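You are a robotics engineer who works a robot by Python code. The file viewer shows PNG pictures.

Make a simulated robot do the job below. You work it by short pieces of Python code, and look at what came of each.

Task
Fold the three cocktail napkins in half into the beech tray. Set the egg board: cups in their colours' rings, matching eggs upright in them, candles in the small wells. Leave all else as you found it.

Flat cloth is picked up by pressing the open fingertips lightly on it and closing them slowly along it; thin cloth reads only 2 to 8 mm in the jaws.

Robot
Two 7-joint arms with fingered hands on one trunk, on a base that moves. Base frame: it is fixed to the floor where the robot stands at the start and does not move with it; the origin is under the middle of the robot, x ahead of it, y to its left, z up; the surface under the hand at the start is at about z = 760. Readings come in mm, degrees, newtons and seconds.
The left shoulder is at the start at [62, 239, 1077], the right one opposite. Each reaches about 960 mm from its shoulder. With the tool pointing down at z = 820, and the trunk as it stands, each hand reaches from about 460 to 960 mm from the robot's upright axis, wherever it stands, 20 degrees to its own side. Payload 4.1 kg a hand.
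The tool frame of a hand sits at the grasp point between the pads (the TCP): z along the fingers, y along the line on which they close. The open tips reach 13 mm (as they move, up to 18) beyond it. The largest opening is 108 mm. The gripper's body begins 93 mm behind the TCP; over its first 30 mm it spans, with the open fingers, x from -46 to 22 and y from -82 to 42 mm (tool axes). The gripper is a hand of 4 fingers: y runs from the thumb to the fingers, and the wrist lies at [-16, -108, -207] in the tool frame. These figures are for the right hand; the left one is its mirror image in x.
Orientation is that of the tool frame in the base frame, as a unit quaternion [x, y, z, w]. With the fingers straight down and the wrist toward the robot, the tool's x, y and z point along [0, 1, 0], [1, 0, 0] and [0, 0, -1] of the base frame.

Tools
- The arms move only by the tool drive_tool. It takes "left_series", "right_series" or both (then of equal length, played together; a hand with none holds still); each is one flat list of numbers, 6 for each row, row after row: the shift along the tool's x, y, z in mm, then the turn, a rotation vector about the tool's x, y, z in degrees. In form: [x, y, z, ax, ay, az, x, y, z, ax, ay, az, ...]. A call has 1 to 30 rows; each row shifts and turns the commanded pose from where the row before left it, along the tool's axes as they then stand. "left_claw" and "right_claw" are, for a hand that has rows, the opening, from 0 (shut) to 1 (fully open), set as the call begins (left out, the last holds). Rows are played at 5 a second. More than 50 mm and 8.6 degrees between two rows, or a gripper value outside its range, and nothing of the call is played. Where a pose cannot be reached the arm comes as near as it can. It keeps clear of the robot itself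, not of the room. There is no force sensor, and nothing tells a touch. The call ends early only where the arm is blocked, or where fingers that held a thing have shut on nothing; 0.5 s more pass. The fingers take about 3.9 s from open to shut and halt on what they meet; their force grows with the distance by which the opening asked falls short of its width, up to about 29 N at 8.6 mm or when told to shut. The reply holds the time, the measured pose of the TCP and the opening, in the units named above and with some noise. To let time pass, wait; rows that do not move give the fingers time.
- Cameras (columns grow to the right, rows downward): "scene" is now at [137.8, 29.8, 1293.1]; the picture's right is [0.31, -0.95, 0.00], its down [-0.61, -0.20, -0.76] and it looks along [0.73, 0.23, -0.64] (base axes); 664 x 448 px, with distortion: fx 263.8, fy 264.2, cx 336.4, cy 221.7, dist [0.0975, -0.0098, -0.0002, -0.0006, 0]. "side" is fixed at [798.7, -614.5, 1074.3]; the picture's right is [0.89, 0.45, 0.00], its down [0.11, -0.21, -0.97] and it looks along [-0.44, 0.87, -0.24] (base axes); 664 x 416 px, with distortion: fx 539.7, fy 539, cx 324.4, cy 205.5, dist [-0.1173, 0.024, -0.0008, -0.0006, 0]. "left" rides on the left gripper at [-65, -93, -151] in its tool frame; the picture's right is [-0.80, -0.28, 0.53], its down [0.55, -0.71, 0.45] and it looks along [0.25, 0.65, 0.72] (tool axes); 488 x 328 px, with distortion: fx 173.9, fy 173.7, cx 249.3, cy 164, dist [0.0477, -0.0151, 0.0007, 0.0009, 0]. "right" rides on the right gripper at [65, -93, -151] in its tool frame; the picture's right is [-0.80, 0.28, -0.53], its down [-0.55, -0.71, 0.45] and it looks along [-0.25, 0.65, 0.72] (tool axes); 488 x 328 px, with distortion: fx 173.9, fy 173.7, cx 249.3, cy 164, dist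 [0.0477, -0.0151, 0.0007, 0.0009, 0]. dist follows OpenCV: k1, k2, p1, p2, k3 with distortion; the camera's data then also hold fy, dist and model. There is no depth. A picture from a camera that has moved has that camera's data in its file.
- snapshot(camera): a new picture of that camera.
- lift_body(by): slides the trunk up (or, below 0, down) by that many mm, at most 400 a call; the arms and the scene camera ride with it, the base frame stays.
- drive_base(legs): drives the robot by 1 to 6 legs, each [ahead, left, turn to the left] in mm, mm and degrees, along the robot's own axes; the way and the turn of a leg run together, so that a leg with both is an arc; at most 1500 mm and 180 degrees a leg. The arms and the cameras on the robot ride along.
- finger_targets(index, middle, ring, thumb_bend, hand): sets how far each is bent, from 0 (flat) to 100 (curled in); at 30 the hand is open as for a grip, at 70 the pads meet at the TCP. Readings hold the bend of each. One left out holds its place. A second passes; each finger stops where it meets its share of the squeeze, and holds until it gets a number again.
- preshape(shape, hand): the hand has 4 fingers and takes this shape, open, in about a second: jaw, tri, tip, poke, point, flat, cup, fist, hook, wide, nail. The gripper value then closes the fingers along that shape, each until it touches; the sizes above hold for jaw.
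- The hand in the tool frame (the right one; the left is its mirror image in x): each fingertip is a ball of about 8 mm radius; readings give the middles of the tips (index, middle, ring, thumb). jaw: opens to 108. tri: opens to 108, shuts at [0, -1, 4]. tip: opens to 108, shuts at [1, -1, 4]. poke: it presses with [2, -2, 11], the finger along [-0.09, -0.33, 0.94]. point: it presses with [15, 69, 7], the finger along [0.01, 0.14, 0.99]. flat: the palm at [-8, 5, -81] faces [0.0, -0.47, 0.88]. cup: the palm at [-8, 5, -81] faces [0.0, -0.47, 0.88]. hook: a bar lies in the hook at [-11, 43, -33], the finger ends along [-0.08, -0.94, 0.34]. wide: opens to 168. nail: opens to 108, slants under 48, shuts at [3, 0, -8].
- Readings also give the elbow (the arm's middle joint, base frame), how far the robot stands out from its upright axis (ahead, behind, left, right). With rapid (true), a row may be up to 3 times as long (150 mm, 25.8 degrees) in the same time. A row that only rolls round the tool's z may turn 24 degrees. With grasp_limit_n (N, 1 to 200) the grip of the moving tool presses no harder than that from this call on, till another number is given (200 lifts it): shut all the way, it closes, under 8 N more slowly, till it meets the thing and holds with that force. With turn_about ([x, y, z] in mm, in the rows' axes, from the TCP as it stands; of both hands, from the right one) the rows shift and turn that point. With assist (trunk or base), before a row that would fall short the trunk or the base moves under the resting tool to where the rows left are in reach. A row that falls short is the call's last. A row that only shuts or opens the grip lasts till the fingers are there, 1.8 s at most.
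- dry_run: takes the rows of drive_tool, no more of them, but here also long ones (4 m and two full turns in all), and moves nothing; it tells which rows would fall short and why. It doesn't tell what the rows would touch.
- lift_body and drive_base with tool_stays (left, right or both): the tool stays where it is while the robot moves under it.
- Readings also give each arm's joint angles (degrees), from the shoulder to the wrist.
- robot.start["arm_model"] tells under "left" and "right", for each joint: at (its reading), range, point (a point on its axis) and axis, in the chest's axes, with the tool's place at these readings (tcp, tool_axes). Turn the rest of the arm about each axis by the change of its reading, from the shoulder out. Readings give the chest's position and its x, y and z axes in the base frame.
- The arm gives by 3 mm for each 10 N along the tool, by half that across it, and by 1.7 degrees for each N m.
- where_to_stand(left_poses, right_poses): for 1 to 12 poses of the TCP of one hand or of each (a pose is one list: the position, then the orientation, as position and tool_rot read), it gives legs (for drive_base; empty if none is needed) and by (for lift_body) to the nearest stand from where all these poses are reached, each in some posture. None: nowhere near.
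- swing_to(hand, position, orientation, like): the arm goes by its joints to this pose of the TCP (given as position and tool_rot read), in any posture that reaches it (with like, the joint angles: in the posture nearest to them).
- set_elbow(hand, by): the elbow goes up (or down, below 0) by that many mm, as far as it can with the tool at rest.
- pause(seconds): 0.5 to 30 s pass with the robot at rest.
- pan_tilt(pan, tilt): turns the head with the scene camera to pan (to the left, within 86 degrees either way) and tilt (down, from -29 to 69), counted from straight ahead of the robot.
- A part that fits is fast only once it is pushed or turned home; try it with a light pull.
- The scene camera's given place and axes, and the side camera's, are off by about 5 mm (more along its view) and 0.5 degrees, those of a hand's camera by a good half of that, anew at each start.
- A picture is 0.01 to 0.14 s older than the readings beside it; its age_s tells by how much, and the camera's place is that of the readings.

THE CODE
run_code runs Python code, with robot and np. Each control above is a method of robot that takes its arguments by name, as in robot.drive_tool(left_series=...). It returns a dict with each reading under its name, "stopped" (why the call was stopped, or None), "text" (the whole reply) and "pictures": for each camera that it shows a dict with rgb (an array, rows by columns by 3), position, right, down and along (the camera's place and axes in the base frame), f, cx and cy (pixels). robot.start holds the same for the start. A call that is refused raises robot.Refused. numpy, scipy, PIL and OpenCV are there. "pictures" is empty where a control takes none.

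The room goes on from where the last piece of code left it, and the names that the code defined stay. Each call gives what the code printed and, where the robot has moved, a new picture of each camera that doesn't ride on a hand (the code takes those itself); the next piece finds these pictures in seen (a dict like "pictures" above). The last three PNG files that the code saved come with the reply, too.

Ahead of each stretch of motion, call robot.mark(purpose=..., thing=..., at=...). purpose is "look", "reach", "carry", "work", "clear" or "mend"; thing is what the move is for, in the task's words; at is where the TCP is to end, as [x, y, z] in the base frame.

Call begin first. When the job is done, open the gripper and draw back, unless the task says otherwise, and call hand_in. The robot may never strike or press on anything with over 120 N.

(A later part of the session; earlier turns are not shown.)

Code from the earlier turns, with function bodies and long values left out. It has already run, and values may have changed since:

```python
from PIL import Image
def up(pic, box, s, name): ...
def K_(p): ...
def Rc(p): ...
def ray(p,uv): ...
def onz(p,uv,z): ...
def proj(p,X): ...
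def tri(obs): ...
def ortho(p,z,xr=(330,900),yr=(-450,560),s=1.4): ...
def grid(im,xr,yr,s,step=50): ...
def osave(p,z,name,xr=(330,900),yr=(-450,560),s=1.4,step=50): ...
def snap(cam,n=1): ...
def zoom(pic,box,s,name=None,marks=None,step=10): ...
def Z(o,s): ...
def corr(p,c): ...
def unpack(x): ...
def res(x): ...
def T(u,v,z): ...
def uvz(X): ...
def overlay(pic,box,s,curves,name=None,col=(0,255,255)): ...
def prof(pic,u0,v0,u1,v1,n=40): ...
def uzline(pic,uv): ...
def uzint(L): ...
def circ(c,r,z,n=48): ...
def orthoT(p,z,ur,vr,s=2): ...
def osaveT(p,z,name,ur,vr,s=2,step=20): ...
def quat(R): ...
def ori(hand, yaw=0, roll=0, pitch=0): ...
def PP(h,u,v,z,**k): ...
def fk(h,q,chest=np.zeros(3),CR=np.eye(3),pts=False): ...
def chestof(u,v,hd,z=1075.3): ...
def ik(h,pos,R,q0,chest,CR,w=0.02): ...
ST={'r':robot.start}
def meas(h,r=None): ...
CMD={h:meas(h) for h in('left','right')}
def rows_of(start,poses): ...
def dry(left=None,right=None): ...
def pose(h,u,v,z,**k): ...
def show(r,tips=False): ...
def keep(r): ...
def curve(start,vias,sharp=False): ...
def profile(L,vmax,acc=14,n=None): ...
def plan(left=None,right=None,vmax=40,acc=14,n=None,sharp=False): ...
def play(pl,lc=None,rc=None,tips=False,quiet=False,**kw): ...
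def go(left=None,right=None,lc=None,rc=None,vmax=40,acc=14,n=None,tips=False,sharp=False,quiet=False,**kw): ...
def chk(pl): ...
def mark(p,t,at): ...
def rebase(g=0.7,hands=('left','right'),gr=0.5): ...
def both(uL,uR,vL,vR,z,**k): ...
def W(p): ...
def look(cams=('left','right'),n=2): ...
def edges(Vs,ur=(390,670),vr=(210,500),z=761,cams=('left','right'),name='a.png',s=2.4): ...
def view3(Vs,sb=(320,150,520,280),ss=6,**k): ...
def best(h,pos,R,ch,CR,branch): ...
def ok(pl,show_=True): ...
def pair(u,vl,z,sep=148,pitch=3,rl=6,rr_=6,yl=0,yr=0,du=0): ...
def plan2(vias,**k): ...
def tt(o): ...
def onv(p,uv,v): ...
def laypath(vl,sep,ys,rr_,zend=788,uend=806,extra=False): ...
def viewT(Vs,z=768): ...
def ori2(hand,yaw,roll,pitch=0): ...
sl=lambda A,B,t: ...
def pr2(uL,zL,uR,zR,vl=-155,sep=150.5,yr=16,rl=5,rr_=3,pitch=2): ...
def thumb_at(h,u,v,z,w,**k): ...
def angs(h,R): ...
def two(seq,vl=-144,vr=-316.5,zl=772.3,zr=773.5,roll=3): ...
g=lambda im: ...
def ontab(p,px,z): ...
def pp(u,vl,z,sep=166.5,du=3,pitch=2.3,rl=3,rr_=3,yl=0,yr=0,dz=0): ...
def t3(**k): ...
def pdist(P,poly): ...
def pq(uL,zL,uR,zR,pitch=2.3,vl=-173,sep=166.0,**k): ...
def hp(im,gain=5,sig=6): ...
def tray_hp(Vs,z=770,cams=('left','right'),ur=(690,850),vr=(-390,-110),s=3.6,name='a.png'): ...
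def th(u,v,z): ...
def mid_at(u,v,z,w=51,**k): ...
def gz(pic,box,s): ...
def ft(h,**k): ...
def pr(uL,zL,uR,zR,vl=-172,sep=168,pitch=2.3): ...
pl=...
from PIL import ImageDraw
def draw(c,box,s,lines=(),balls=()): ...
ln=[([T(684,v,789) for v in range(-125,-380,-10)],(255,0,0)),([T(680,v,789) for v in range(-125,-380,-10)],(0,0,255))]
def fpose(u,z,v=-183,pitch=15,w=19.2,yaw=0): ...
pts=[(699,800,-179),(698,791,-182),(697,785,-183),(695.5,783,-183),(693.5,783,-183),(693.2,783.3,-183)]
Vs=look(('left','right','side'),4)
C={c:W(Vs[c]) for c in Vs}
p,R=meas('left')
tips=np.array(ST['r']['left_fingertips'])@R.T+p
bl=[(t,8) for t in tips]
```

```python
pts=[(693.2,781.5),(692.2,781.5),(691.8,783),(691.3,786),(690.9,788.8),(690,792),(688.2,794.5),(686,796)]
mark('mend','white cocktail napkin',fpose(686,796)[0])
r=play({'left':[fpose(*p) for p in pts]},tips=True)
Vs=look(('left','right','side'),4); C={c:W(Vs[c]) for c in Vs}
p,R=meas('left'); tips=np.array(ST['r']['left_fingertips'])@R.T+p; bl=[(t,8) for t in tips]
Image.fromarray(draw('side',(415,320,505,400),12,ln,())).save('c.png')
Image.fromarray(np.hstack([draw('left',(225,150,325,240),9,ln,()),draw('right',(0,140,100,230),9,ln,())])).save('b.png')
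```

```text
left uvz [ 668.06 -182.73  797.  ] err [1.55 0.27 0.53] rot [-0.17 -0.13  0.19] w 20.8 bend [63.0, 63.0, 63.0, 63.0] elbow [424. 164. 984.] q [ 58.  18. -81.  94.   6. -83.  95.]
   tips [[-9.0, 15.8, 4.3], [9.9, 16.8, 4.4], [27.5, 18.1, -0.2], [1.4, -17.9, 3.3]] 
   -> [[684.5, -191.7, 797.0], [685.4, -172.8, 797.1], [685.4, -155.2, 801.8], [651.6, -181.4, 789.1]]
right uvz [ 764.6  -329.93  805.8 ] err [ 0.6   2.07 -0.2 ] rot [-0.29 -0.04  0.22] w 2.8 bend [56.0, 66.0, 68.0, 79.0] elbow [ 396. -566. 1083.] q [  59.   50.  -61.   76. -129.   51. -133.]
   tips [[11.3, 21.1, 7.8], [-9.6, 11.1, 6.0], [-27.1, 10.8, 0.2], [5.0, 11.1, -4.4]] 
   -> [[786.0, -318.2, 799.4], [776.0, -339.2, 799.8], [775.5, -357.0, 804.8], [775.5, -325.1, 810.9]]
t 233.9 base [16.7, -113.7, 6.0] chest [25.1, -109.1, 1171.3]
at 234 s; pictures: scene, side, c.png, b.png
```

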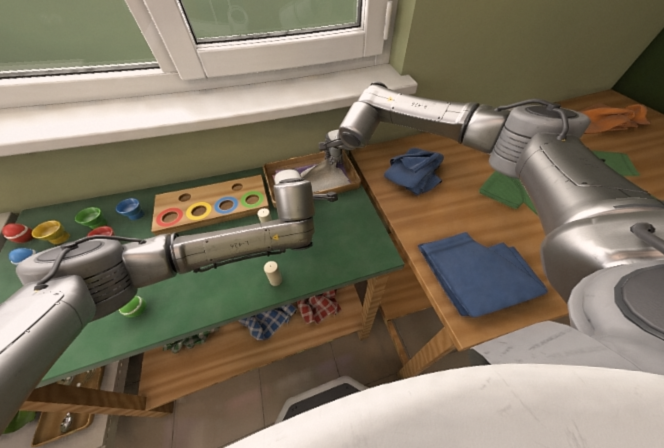

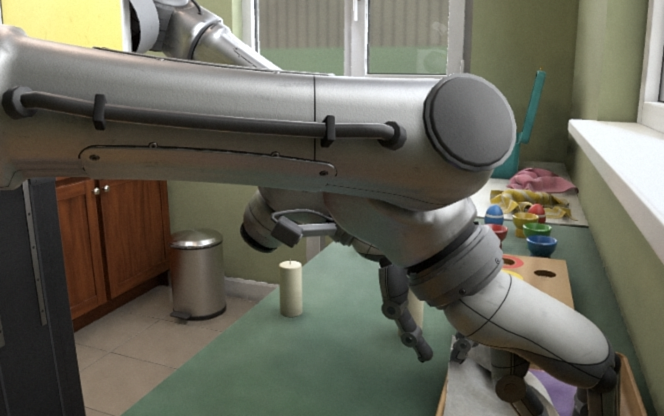

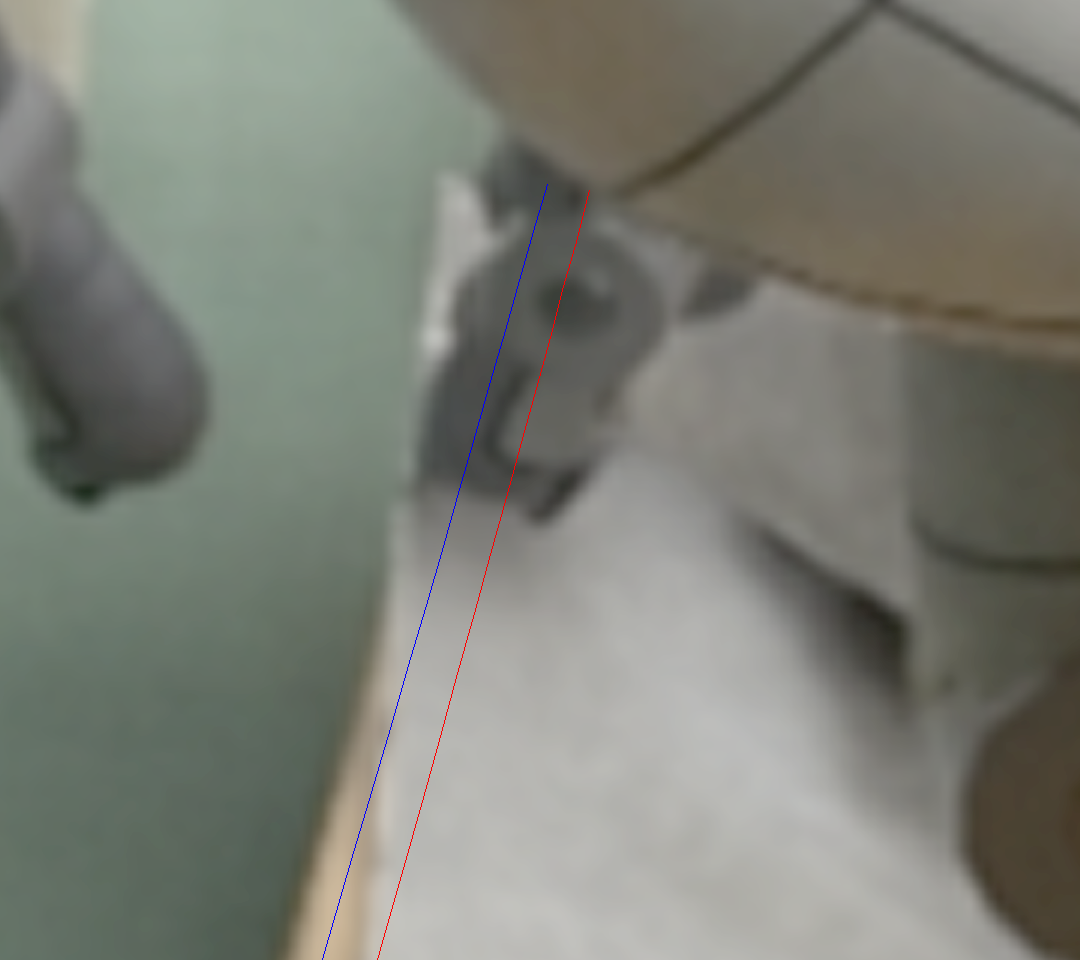

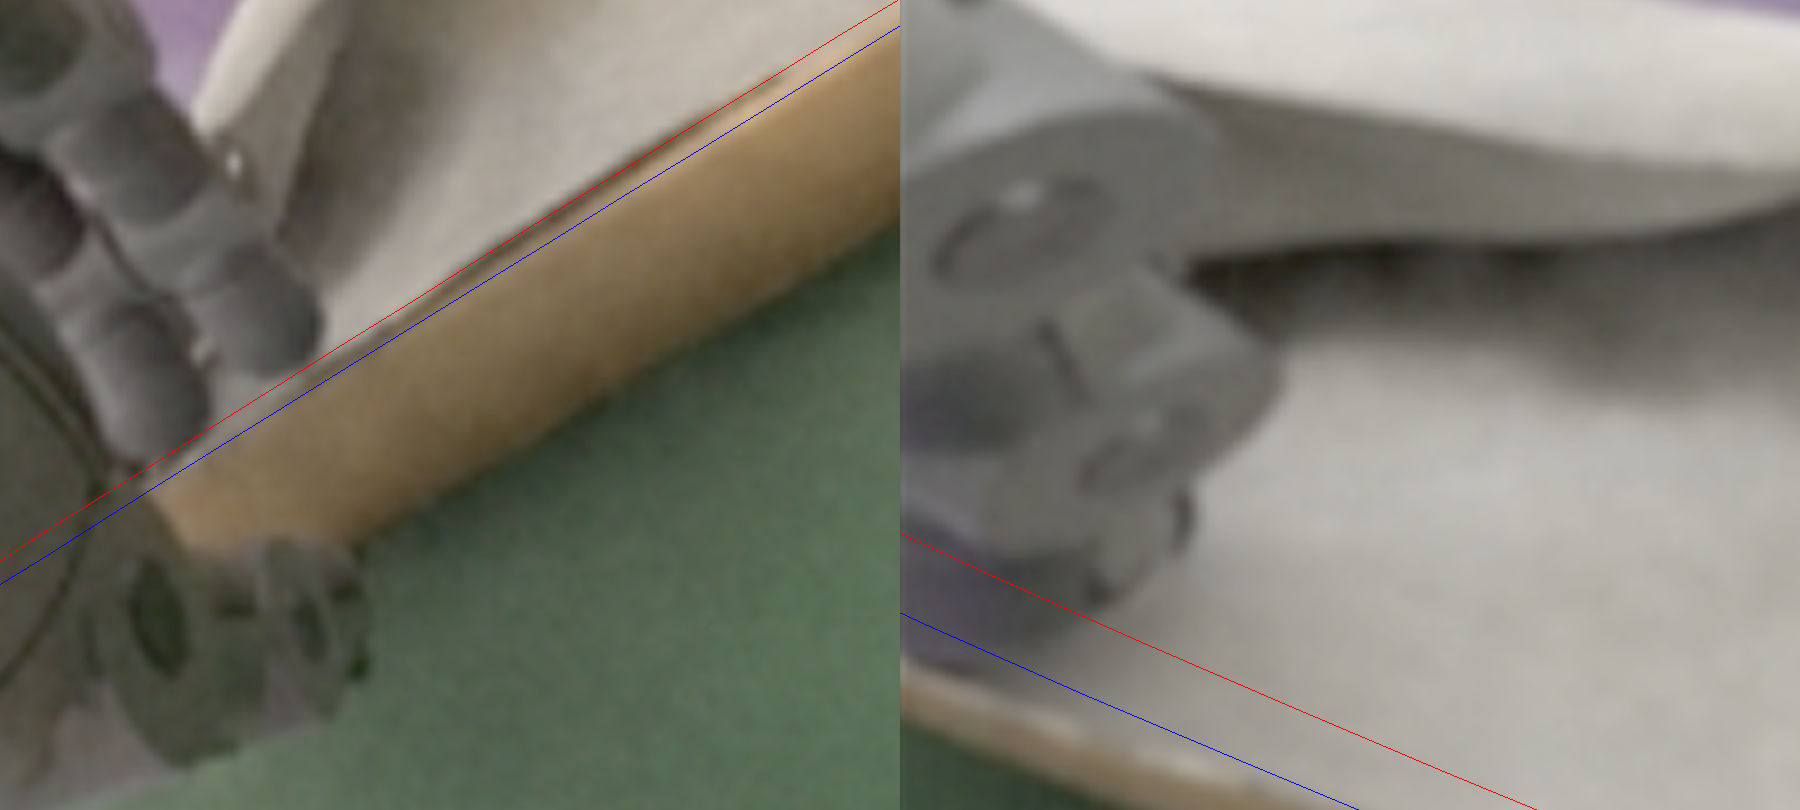

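```python
from scipy.optimize import least_squares
def curve3(curves,v,x0=(680,792)):
    def dist(c,P):
        q=proj(C[c],P); pts=np.array(curves[c],float); best=None
        for i in range(len(pts)-1):
            d=pts[i+1]-pts[i]; t=np.dot(q-pts[i],d)/np.dot(d,d); tc=np.clip(t,0 if i else -1,1 if i<len(pts)-2 else 2)
            e=np.linalg.norm(q-pts[i]-tc*d); s_=(d[0]*(q-pts[i])[1]-d[1]*(q-pts[i])[0])/np.linalg.norm(d)
            if best is None or e<best[0]: best=(e,s_)
        return best[1]
    o=least_squares(lambda x:[dist(c,T(x[0],v,x[1])) for c in curves],x0); return o.x.round(1),o.fun.round(2)
sp=lambda x,y:(415+x/12,320+y/12); lp=lambda x,y:(225+x/9,150+y/9); rp=lambda x,y:((x-900)/9,140+y/9)
edge={'side':[sp(440,175),sp(420,340),sp(392,500),sp(385,650),sp(380,850),sp(372,950)],'left':[lp(230,440),lp(320,365),lp(450,275),lp(600,175),lp(780,70)],'right':[rp(900,665),rp(1060,725),rp(1230,775),rp(1400,810)]}
for v in(-180,-200,-220,-250): print(v,curve3(edge,v))
outer={'side':[sp(385,600),sp(335,760),sp(283,950)],'right':[rp(900,718),rp(1130,805)]}
Image.fromarray(np.hstack([draw('left',(235,170,285,215),16,ln,bl),draw('right',(0,195,50,240),16,ln,bl)])).save('b.png')
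Image.fromarray(draw('side',(415,320,475,400),12,ln,bl)).save('c.png')
zoom(Vs['right'],(0,150,300,328),4,'a.png',marks=proj(C['right'],np.array([T(u,v,789) for u in(680,684) for v in range(-180,-390,-20)])))
```

```text
-180 (array([676.2, 792.5]), array([-1.04, -0.33,  0.6 ]))
-200 (array([677.4, 793.7]), array([-0.84, -0.14,  0.47]))
-220 (array([680.6, 792.2]), array([-1.56, -0.3 ,  1.02]))
-250 (array([685.9, 788.1]), array([-3.05, -0.82,  2.4 ]))
at 234 s; pictures: b.png, c.png, a.png
```

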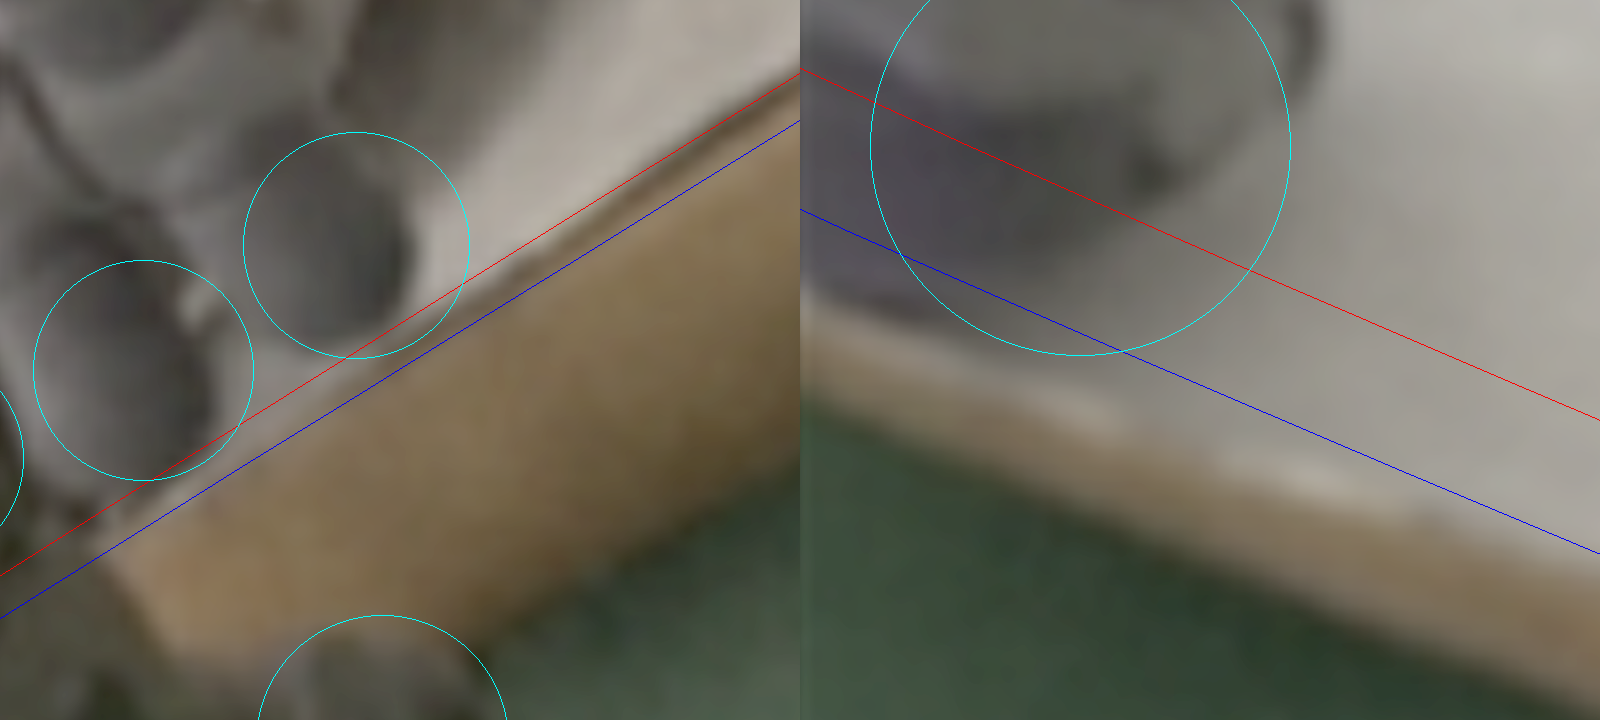

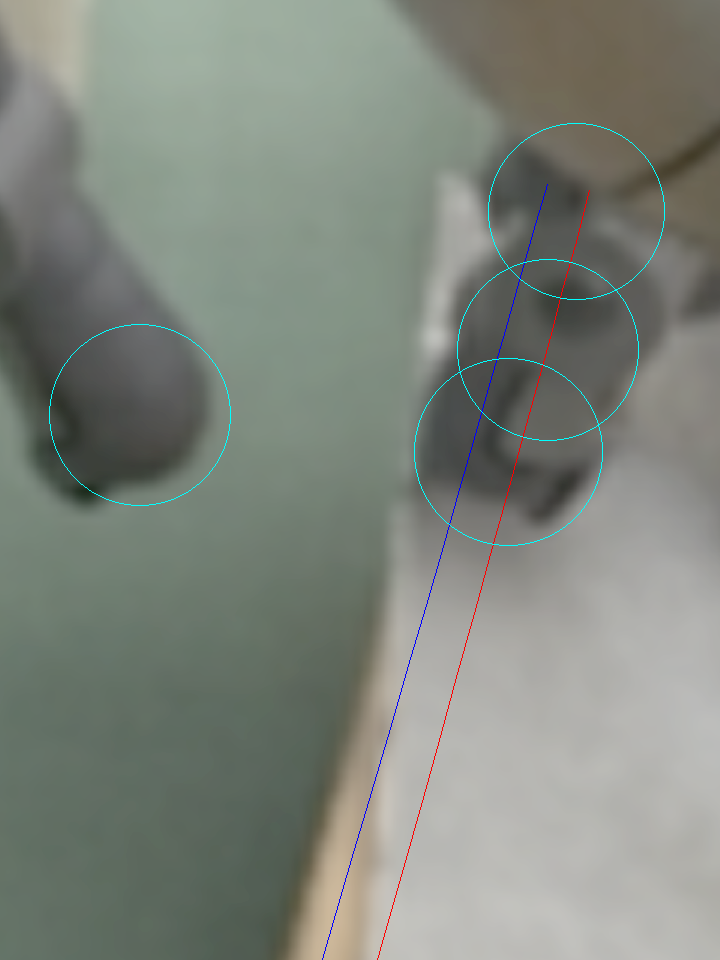

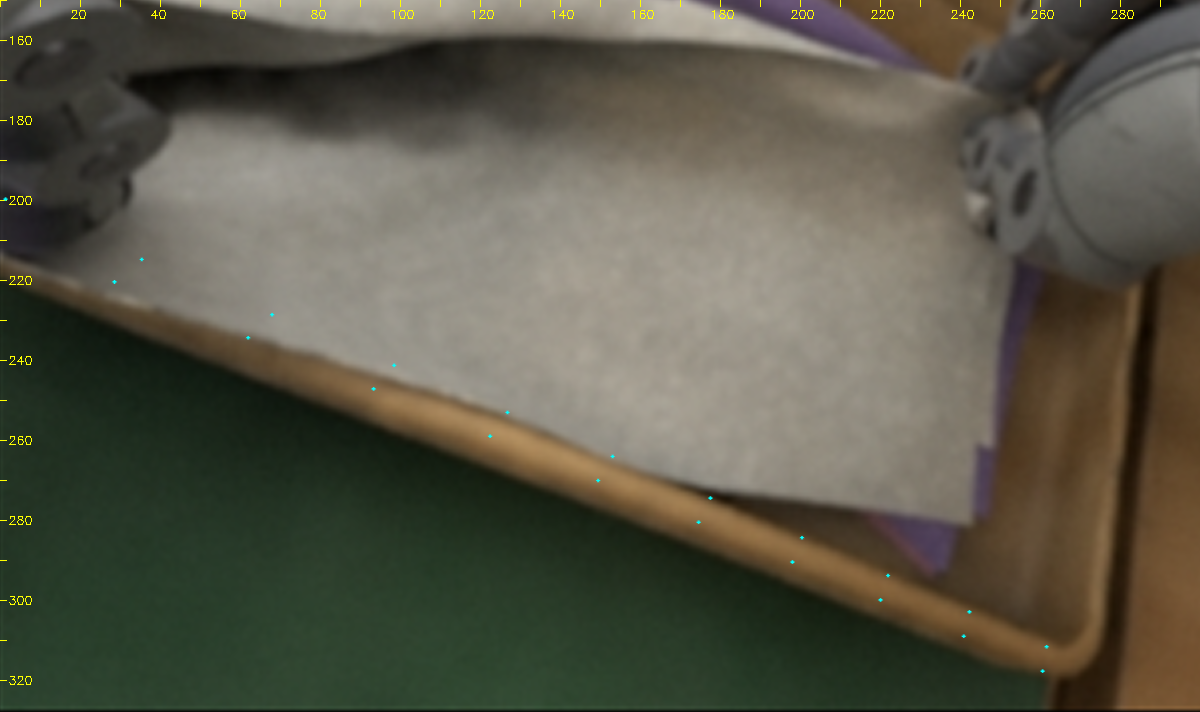

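```python
pts=[(683.5,796.6),(681,796.9),(678.5,796.9),(678.5,799.5),(683,802),(689,799),(690.5,794.5),(689,793),(687,794.7),(684.5,796.2),(682,796.9)]
mark('mend','white cocktail napkin',fpose(682,796.9)[0])
r=play({'left':[fpose(*p) for p in pts]},tips=True)
Vs=look(('left','right','side'),4); C={c:W(Vs[c]) for c in Vs}
p,R=meas('left'); tips=np.array(ST['r']['left_fingertips'])@R.T+p; bl=[(t,8) for t in tips]
Image.fromarray(draw('side',(405,320,505,410),11,ln,())).save('c.png')
Image.fromarray(np.hstack([draw('left',(225,150,325,240),9,ln,()),draw('right',(0,160,100,250),9,ln,())])).save('b.png')
```

```text
left uvz [ 664.29 -183.24  798.  ] err [ 1.77 -0.24  0.63] rot [-0.17 -0.13  0.19] w 20.8 bend [63.0, 63.0, 63.0, 63.0] elbow [424. 164. 985.] q [ 58.  18. -82.  94.   6. -83.  96.]
   tips [[-8.4, 17.6, 3.6], [9.9, 16.8, 4.4], [27.5, 18.1, -0.2], [1.4, -17.9, 3.3]] 
   -> [[682.2, -191.6, 799.1], [681.6, -173.3, 798.1], [681.6, -155.7, 802.8], [647.9, -181.9, 790.1]]
right uvz [ 764.59 -330.03  805.9 ] err [ 0.59  1.97 -0.1 ] rot [-0.29 -0.04  0.22] w 2.8 bend [56.0, 66.0, 68.0, 79.0] elbow [ 396. -566. 1083.] q [  59.   50.  -61.   76. -129.   51. -133.]
   tips [[11.3, 21.1, 7.8], [-9.6, 11.1, 6.0], [-27.1, 10.8, 0.2], [5.0, 11.1, -4.4]] 
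   -> [[785.9, -318.3, 799.5], [776.0, -339.3, 799.9], [775.5, -357.1, 804.9], [775.5, -325.2, 811.0]]
t 236.5 base [16.7, -113.7, 6.0] chest [25.1, -109.1, 1171.5]
at 237 s; pictures: scene, side, c.png, b.png
```

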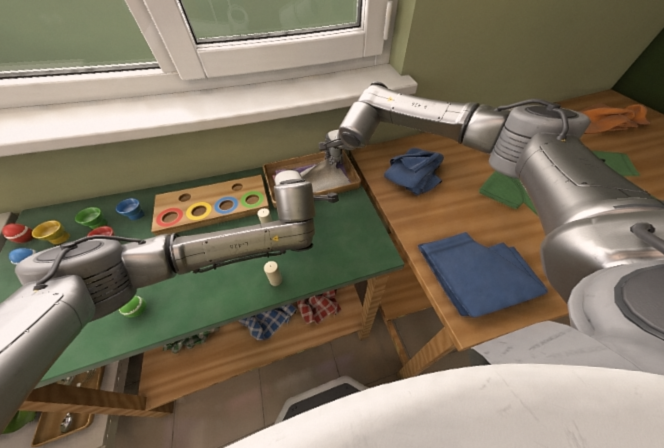

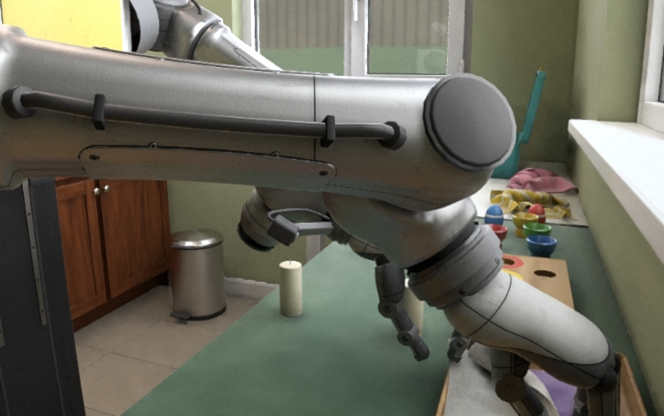

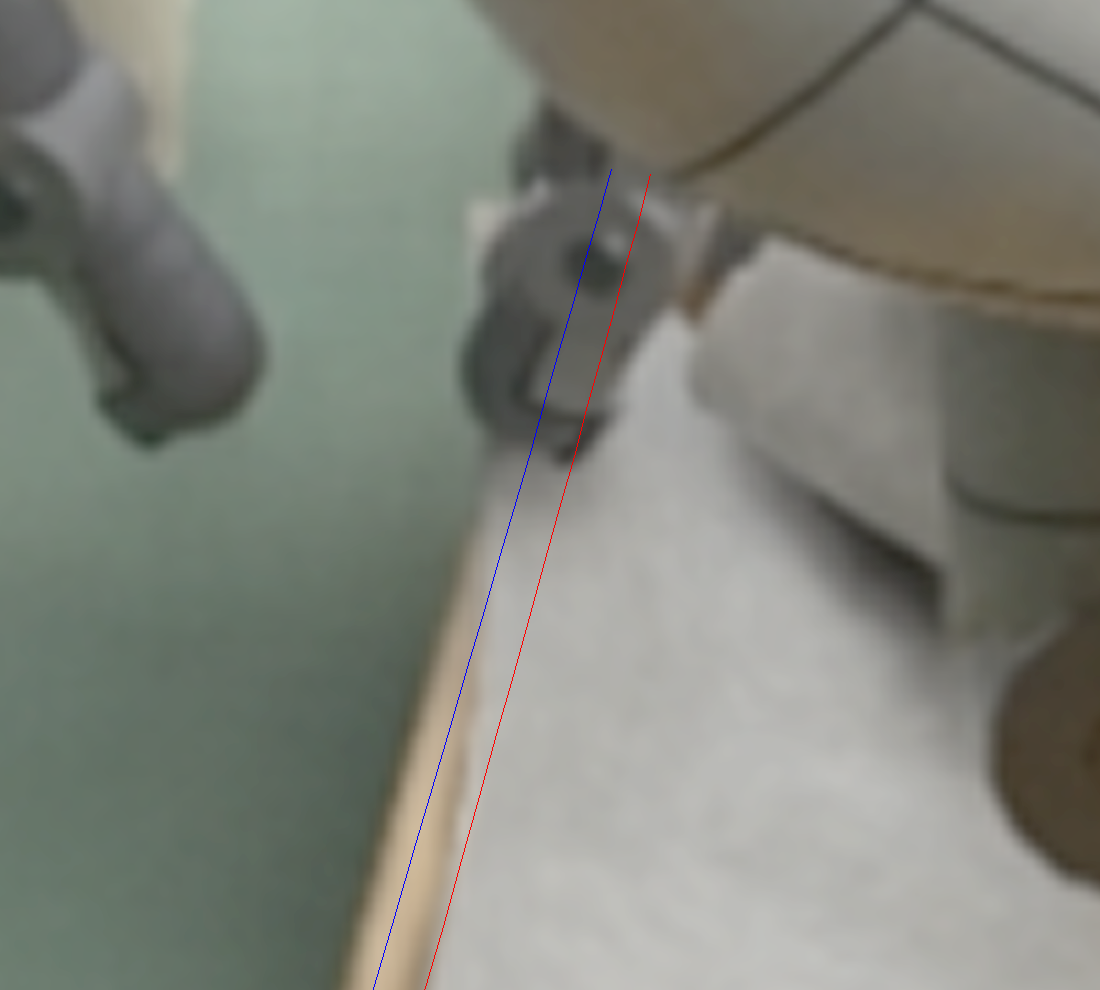

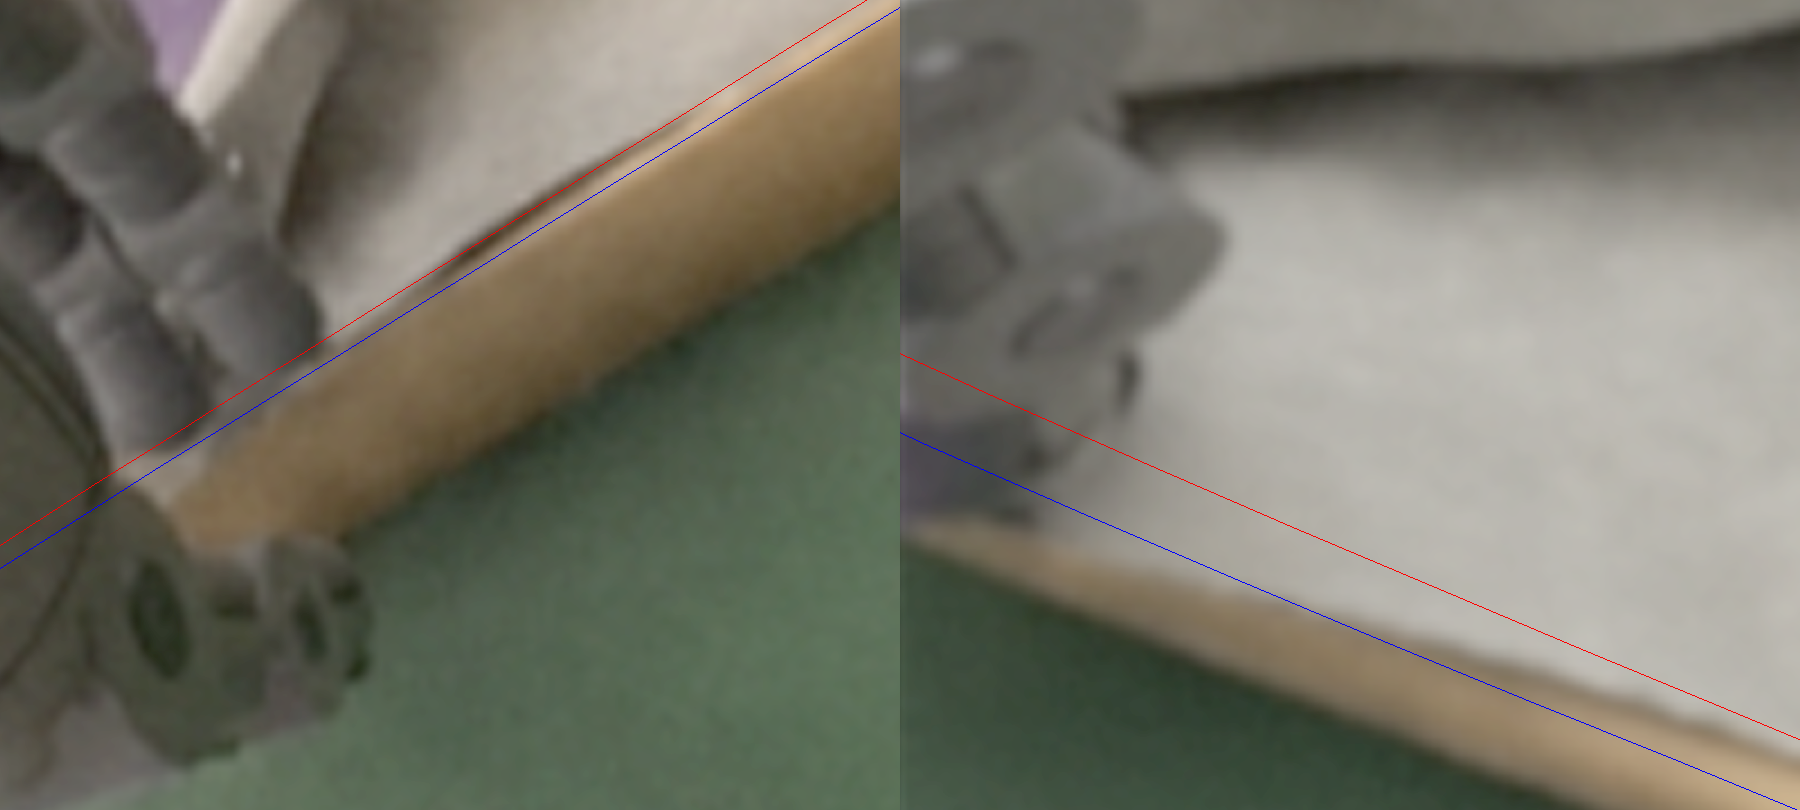

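```python
pts=[(682,796.7,15),(682,796.6,15),(681,796.6,15),(678,796.6,15),(675.5,796.4,15),(675,799.5,17),(679,803,23),(686,803,29),(691,798.5,34),(690,794,35),(688.5,792.8,35),(686.5,794.4,35),(684,795.9,35),(681.5,796.5,35),(679.5,796.5,35)]
Lp=[fpose(u,z,pitch=p_) for u,z,p_ in pts]
Rp=plan(right=[pose('right',749,-325,803,roll=3,pitch=2.3)],n=4)['right']; Rp=Rp+[Rp[-1]]*(len(Lp)-len(Rp))
pl={'left':Lp,'right':Rp}
print(ok(pl))
mark('mend','white cocktail napkin',Lp[-1][0])
r=play(pl,tips=True)
Vs=look(('left','right','side'),4); C={c:W(Vs[c]) for c in Vs}
p,R=meas('left'); tips=np.array(ST['r']['left_fingertips'])@R.T+p; bl=[(t,8) for t in tips]
Image.fromarray(draw('side',(405,320,505,410),11,ln,())).save('c.png')
Image.fromarray(np.hstack([draw('left',(225,150,325,240),9,ln,()),draw('right',(0,140,100,230),9,ln,())])).save('b.png')
```

```text
True
STOPPED stopped in row 11 (left hand): the arm was blocked; the commanded pose is now the measured one
time: 239.8
left_position: [688.4, -117.5, 808.7]
left_tool_rot: [0.641, 0.711, 0.216, 0.192]
left_gripper_width: 20.0
left_shape: jaw
left_bend: [63.0, 63.0, 63.0, 63.0]
left_fingertips: [[-8.4, 17.6, 3.6], [10.0, 17.2, 4.7], [27.5, 18.1, -0.2], [1.4, -17.9, 3.3]]
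left_joint angles: [56.2, 16.9, -88.2, 90.4, -15.3, -84.7, 104.3]
left_elbow: [396.0, 200.1, 968.0]
right_position: [779.4, -243.2, 803.5]
right_tool_rot: [0.668, 0.744, 0.031, -0.004]
right_gripper_width: 2.8
right_shape: fingers
right_bend: [56.0, 66.0, 68.0, 79.0]
right_fingertips: [[11.3, 21.1, 7.8], [-9.6, 11.1, 6.0], [-27.1, 10.8, 0.2], [5.0, 11.1, -4.4]]
right_joint angles: [58.6, 50.3, -61.4, 79.5, -131.4, 52.8, -130.0]
right_elbow: [449.0, -527.0, 1082.0]
left joints allow a turn about the tool's z of: [190.0, -80.0]
right joints allow a turn about the tool's z of: [120.0, -20.0]
trunk travel left (down, up): [-678.0, 262.0]
robot x, y, heading: [16.7, -113.7, 6.0]
stands out: [790.0, 290.0, 330.0, 540.0]
chest position: [24.8, -109.2, 1171.2]
chest axes: [[0.9944, 0.1058, -0.0043], [-0.1058, 0.9944, 0.0012], [0.0045, -0.0008, 1.0]]
head pan, tilt: [-18.0, 52.0]
stopped in row 11 (left hand): the arm was blocked; the commanded pose is now the measured one
left uvz [ 672.35 -188.81  808.7 ] err [11.27 -5.81 17.71] rot [ 0.22  1.4  -0.  ] w 20.0 bend [63.0, 63.0, 63.0, 63.0] elbow [415. 158. 968.] q [ 56.  17. -88.  90. -15. -85. 104.]
   tips [[-8.4, 17.6, 3.6], [10.0, 17.2, 4.7], [27.5, 18.1, -0.2], [1.4, -17.9, 3.3]] 
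   -> [[689.0, -197.2, 815.4], [689.3, -178.8, 814.3], [687.3, -161.4, 819.0], [659.3, -187.4, 796.1]]
right uvz [ 749.71 -323.34  803.5 ] err [0.71 1.66 0.5 ] rot [-0.29 -0.04  0.22] w 2.8 bend [56.0, 66.0, 68.0, 79.0] elbow [ 391. -571. 1082.] q [  59.   50.  -61.   80. -131.   53. -130.]
   tips [[11.3, 21.1, 7.8], [-9.6, 11.1, 6.0], [-27.1, 10.8, 0.2], [5.0, 11.1, -4.4]] 
   -> [[771.1, -311.6, 797.1], [761.1, -332.6, 797.5], [760.6, -350.4, 802.5], [760.6, -318.5, 808.6]]
t 239.8 base [16.7, -113.7, 6.0] chest [24.8, -109.2, 1171.2]
at 240 s; pictures: scene, side, c.png, b.png
```

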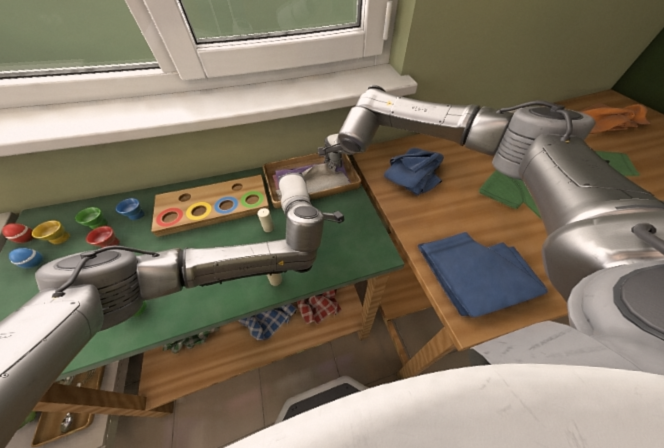

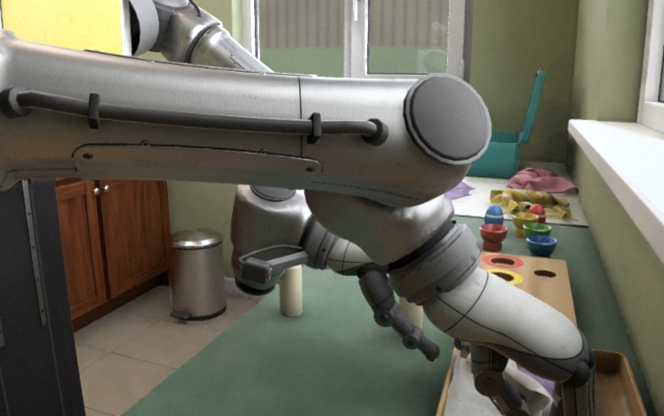

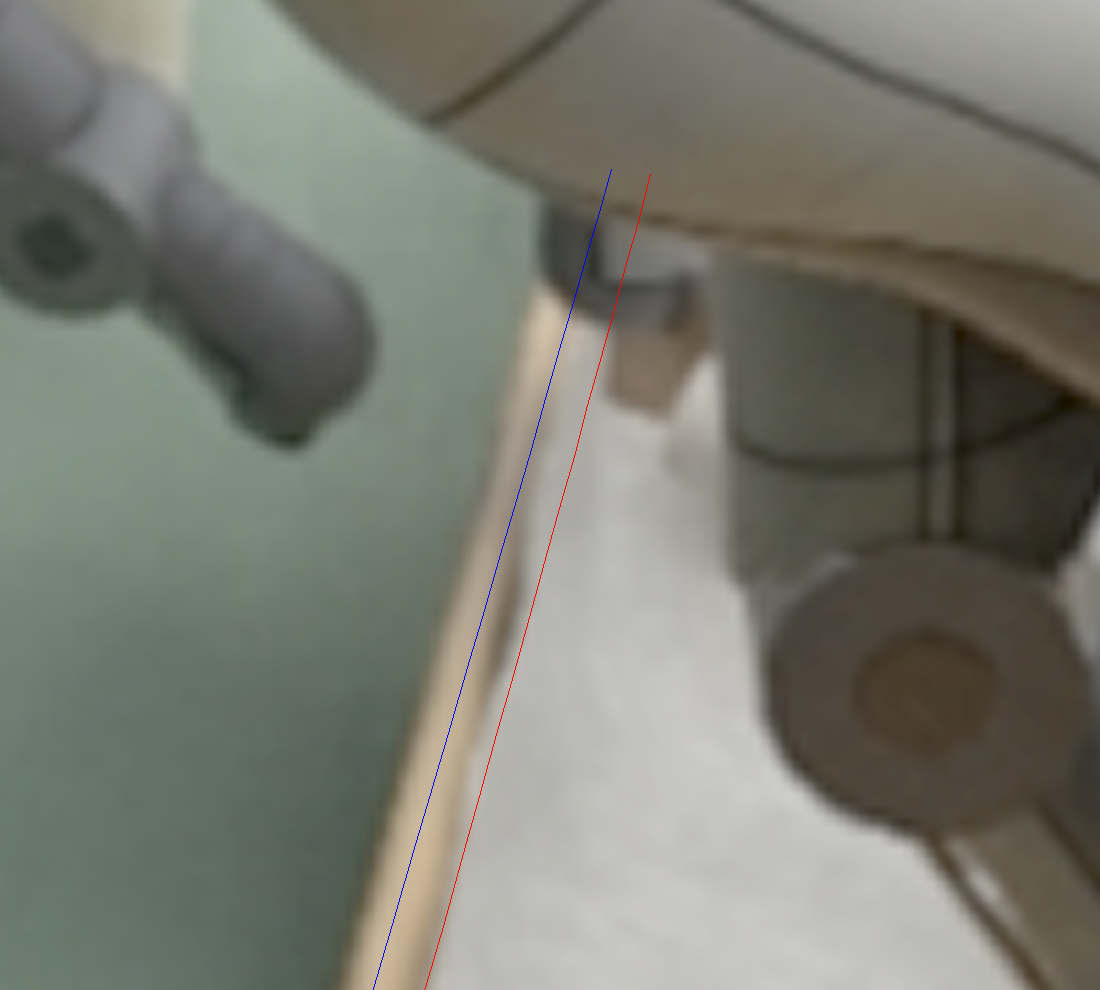

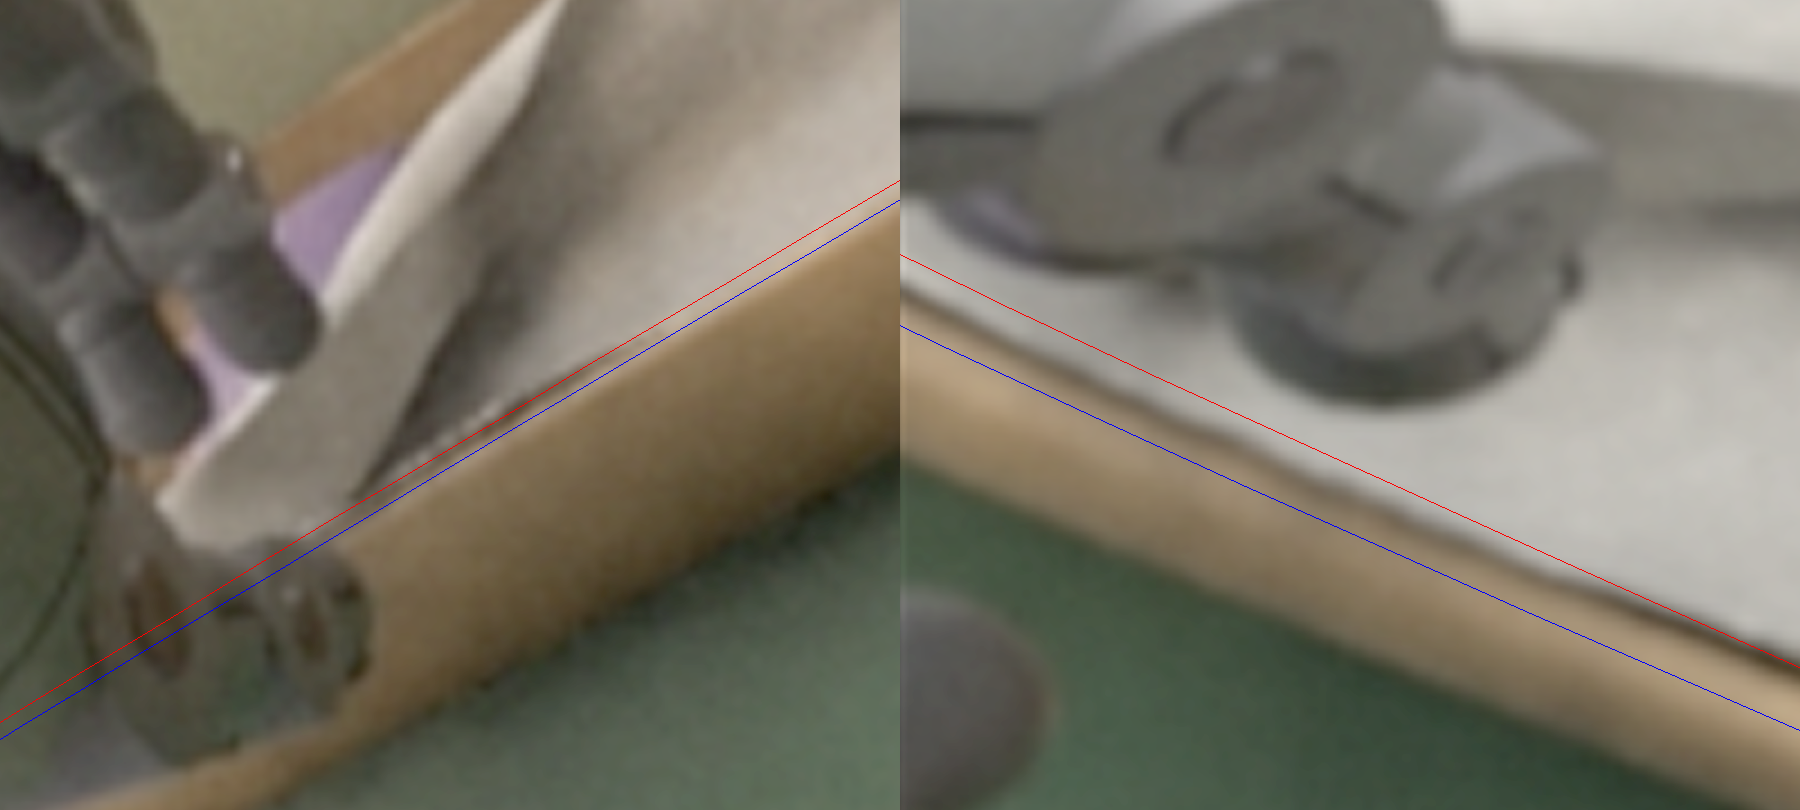

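```python
for h in('left','right'): 
    if h=='left': CMD[h]=meas(h)
Vs=look(('left','right','side','scene'),4); C={c:W(Vs[c]) for c in Vs}
cn=[np.array([T(450.5+14.75*np.cos(t),-79+14.75*np.sin(t),z) for t in np.linspace(0,2*np.pi,40)]) for z in(760,829)]
cf=[np.array([T(614.6+14.75*np.cos(t),-86.6+14.75*np.sin(t),z) for t in np.linspace(0,2*np.pi,40)]) for z in(760,829)]
overlay(C['side'],(200,170,440,350),5,cn+cf,'c.png')
overlay(C['scene'],(150,160,370,310),6,cn+cf,'a.png')
Image.fromarray(np.hstack([zoom(Vs[c],(0,0,488,328),1.8,step=0) for c in('left','right')])).save('b.png')
```

```text
at 240 s; pictures: c.png, a.png, b.png
```

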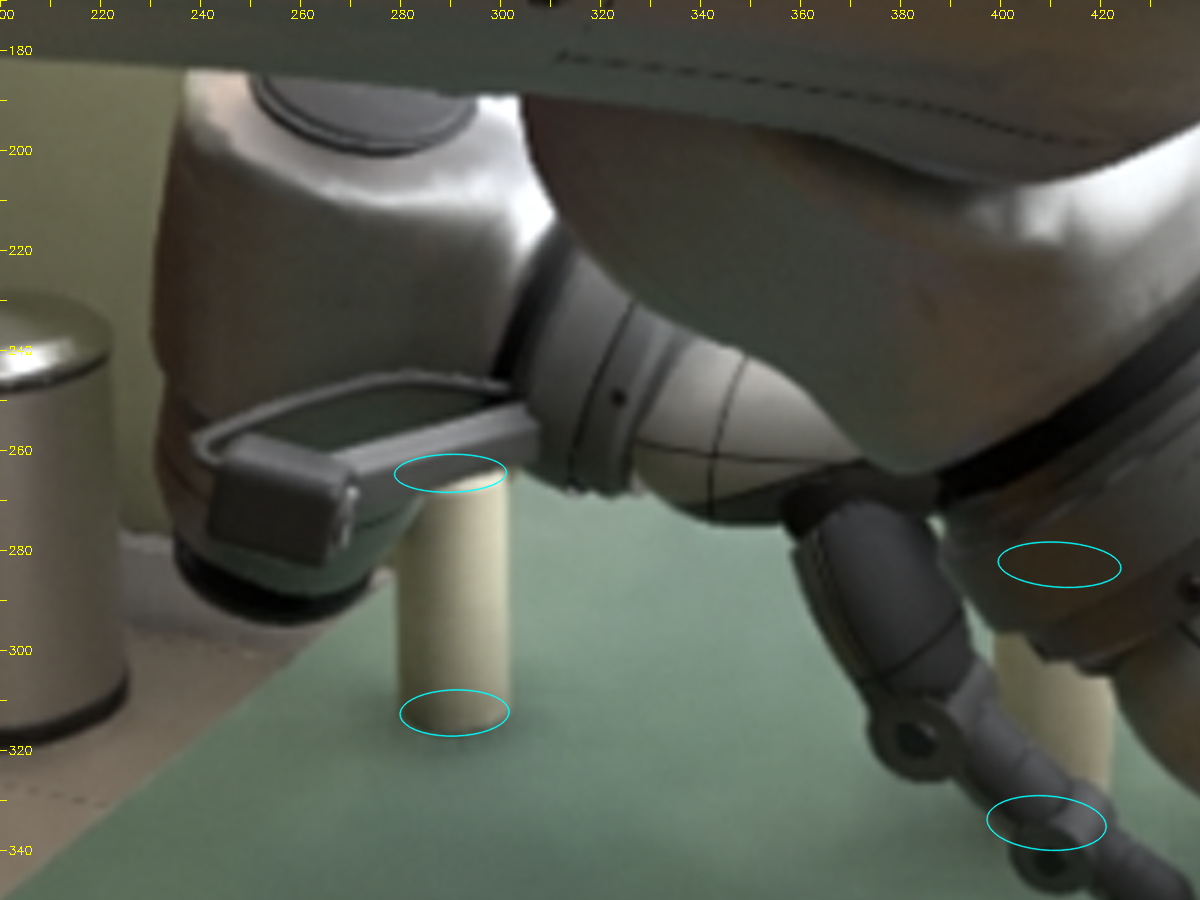

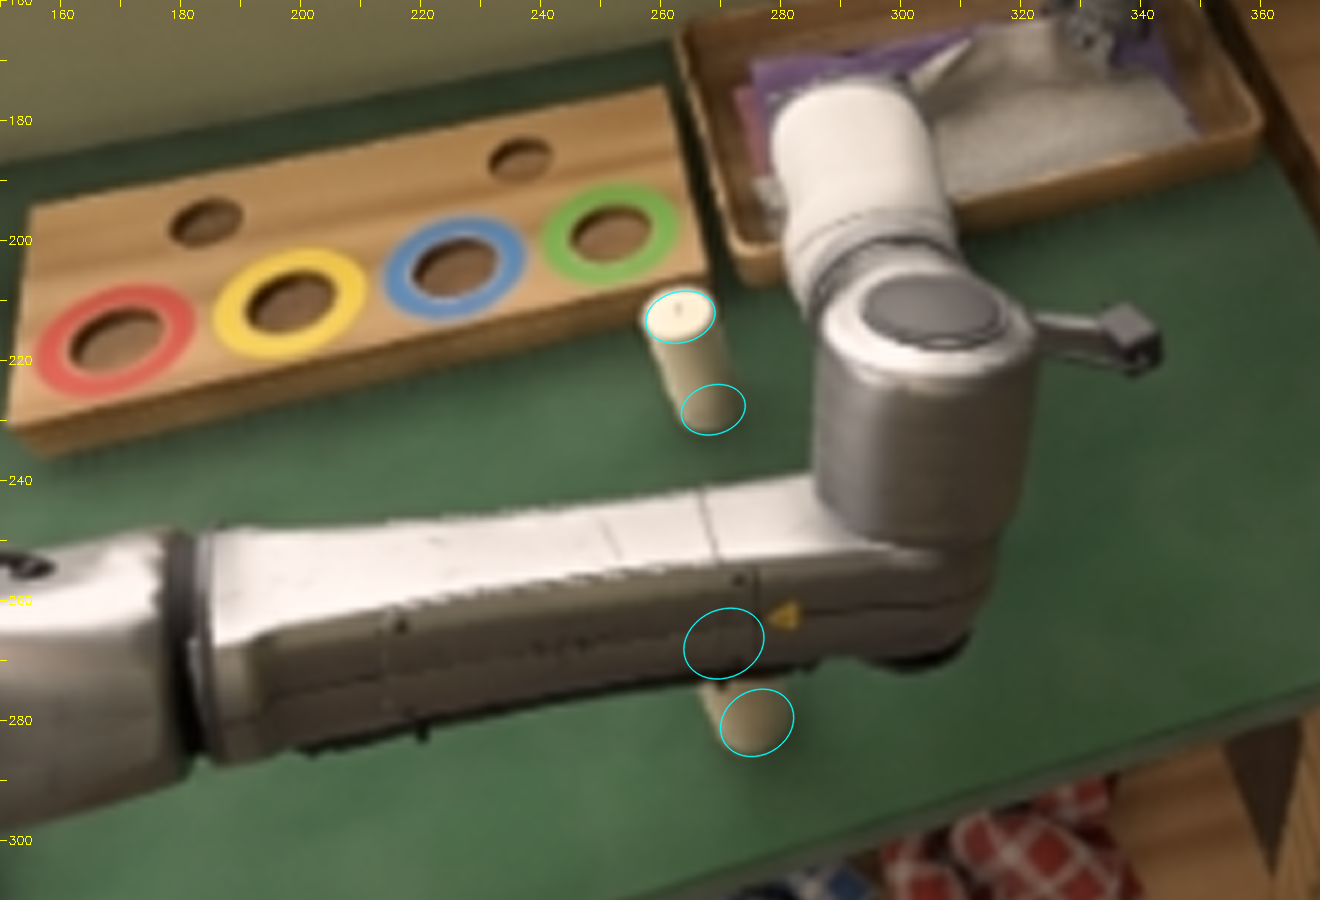

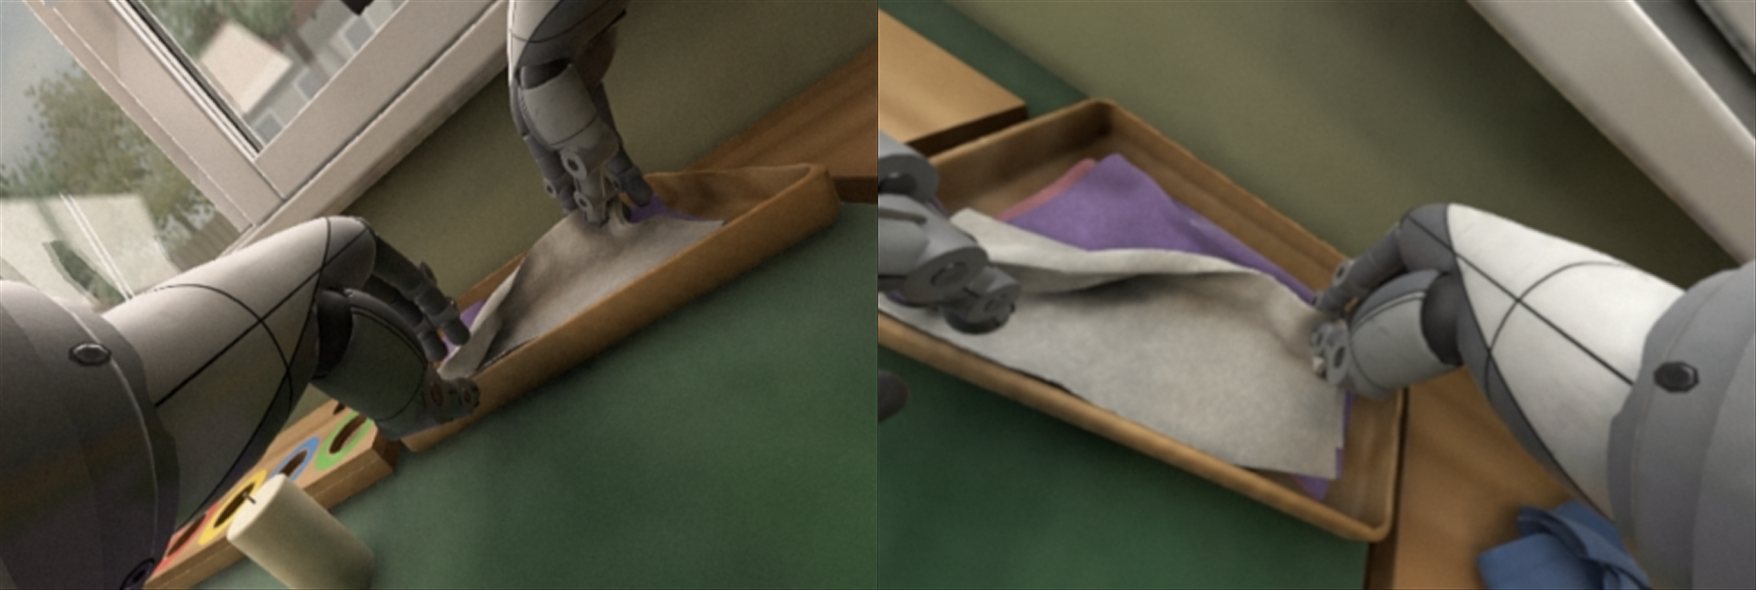

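```python
for nm,px,v in(('purple corner',(495.7,362.5),-141),('white top corner',(485.3,362),-143),('pink corner',(474.7,358),-140)):
    print(nm,[onv(C['side'],px,vv).round(1) for vv in(v,v-4)])
# texture stereo on the white top between right cam and scene is too coarse; use the fold outline instead
Image.fromarray(np.hstack([hp(zoom(Vs['left'],(225,120,335,230),8)),hp(zoom(Vs['right'],(0,90,220,200),8))[:, :1000]])).save('b.png')
Image.fromarray(hp(zoom(Vs['side'],(435,325,575,416),10))).save('c.png')
Image.fromarray(grid(hp(orthoT(C['right'],785,(660,840),(-390,-110),4.5)),(660,840),(-390,-110),4.5,20)).save('a.png')
```

```text
purple corner [array([ 722.1, -141. ,  770.2]), array([ 722.2, -145. ,  772.4])]
white top corner [array([ 711.1, -143. ,  769.9]), array([ 711.3, -147. ,  772.1])]
pink corner [array([ 699.3, -140. ,  771.1]), array([ 699.5, -144. ,  773.3])]
at 240 s; pictures: b.png, c.png, a.png
```

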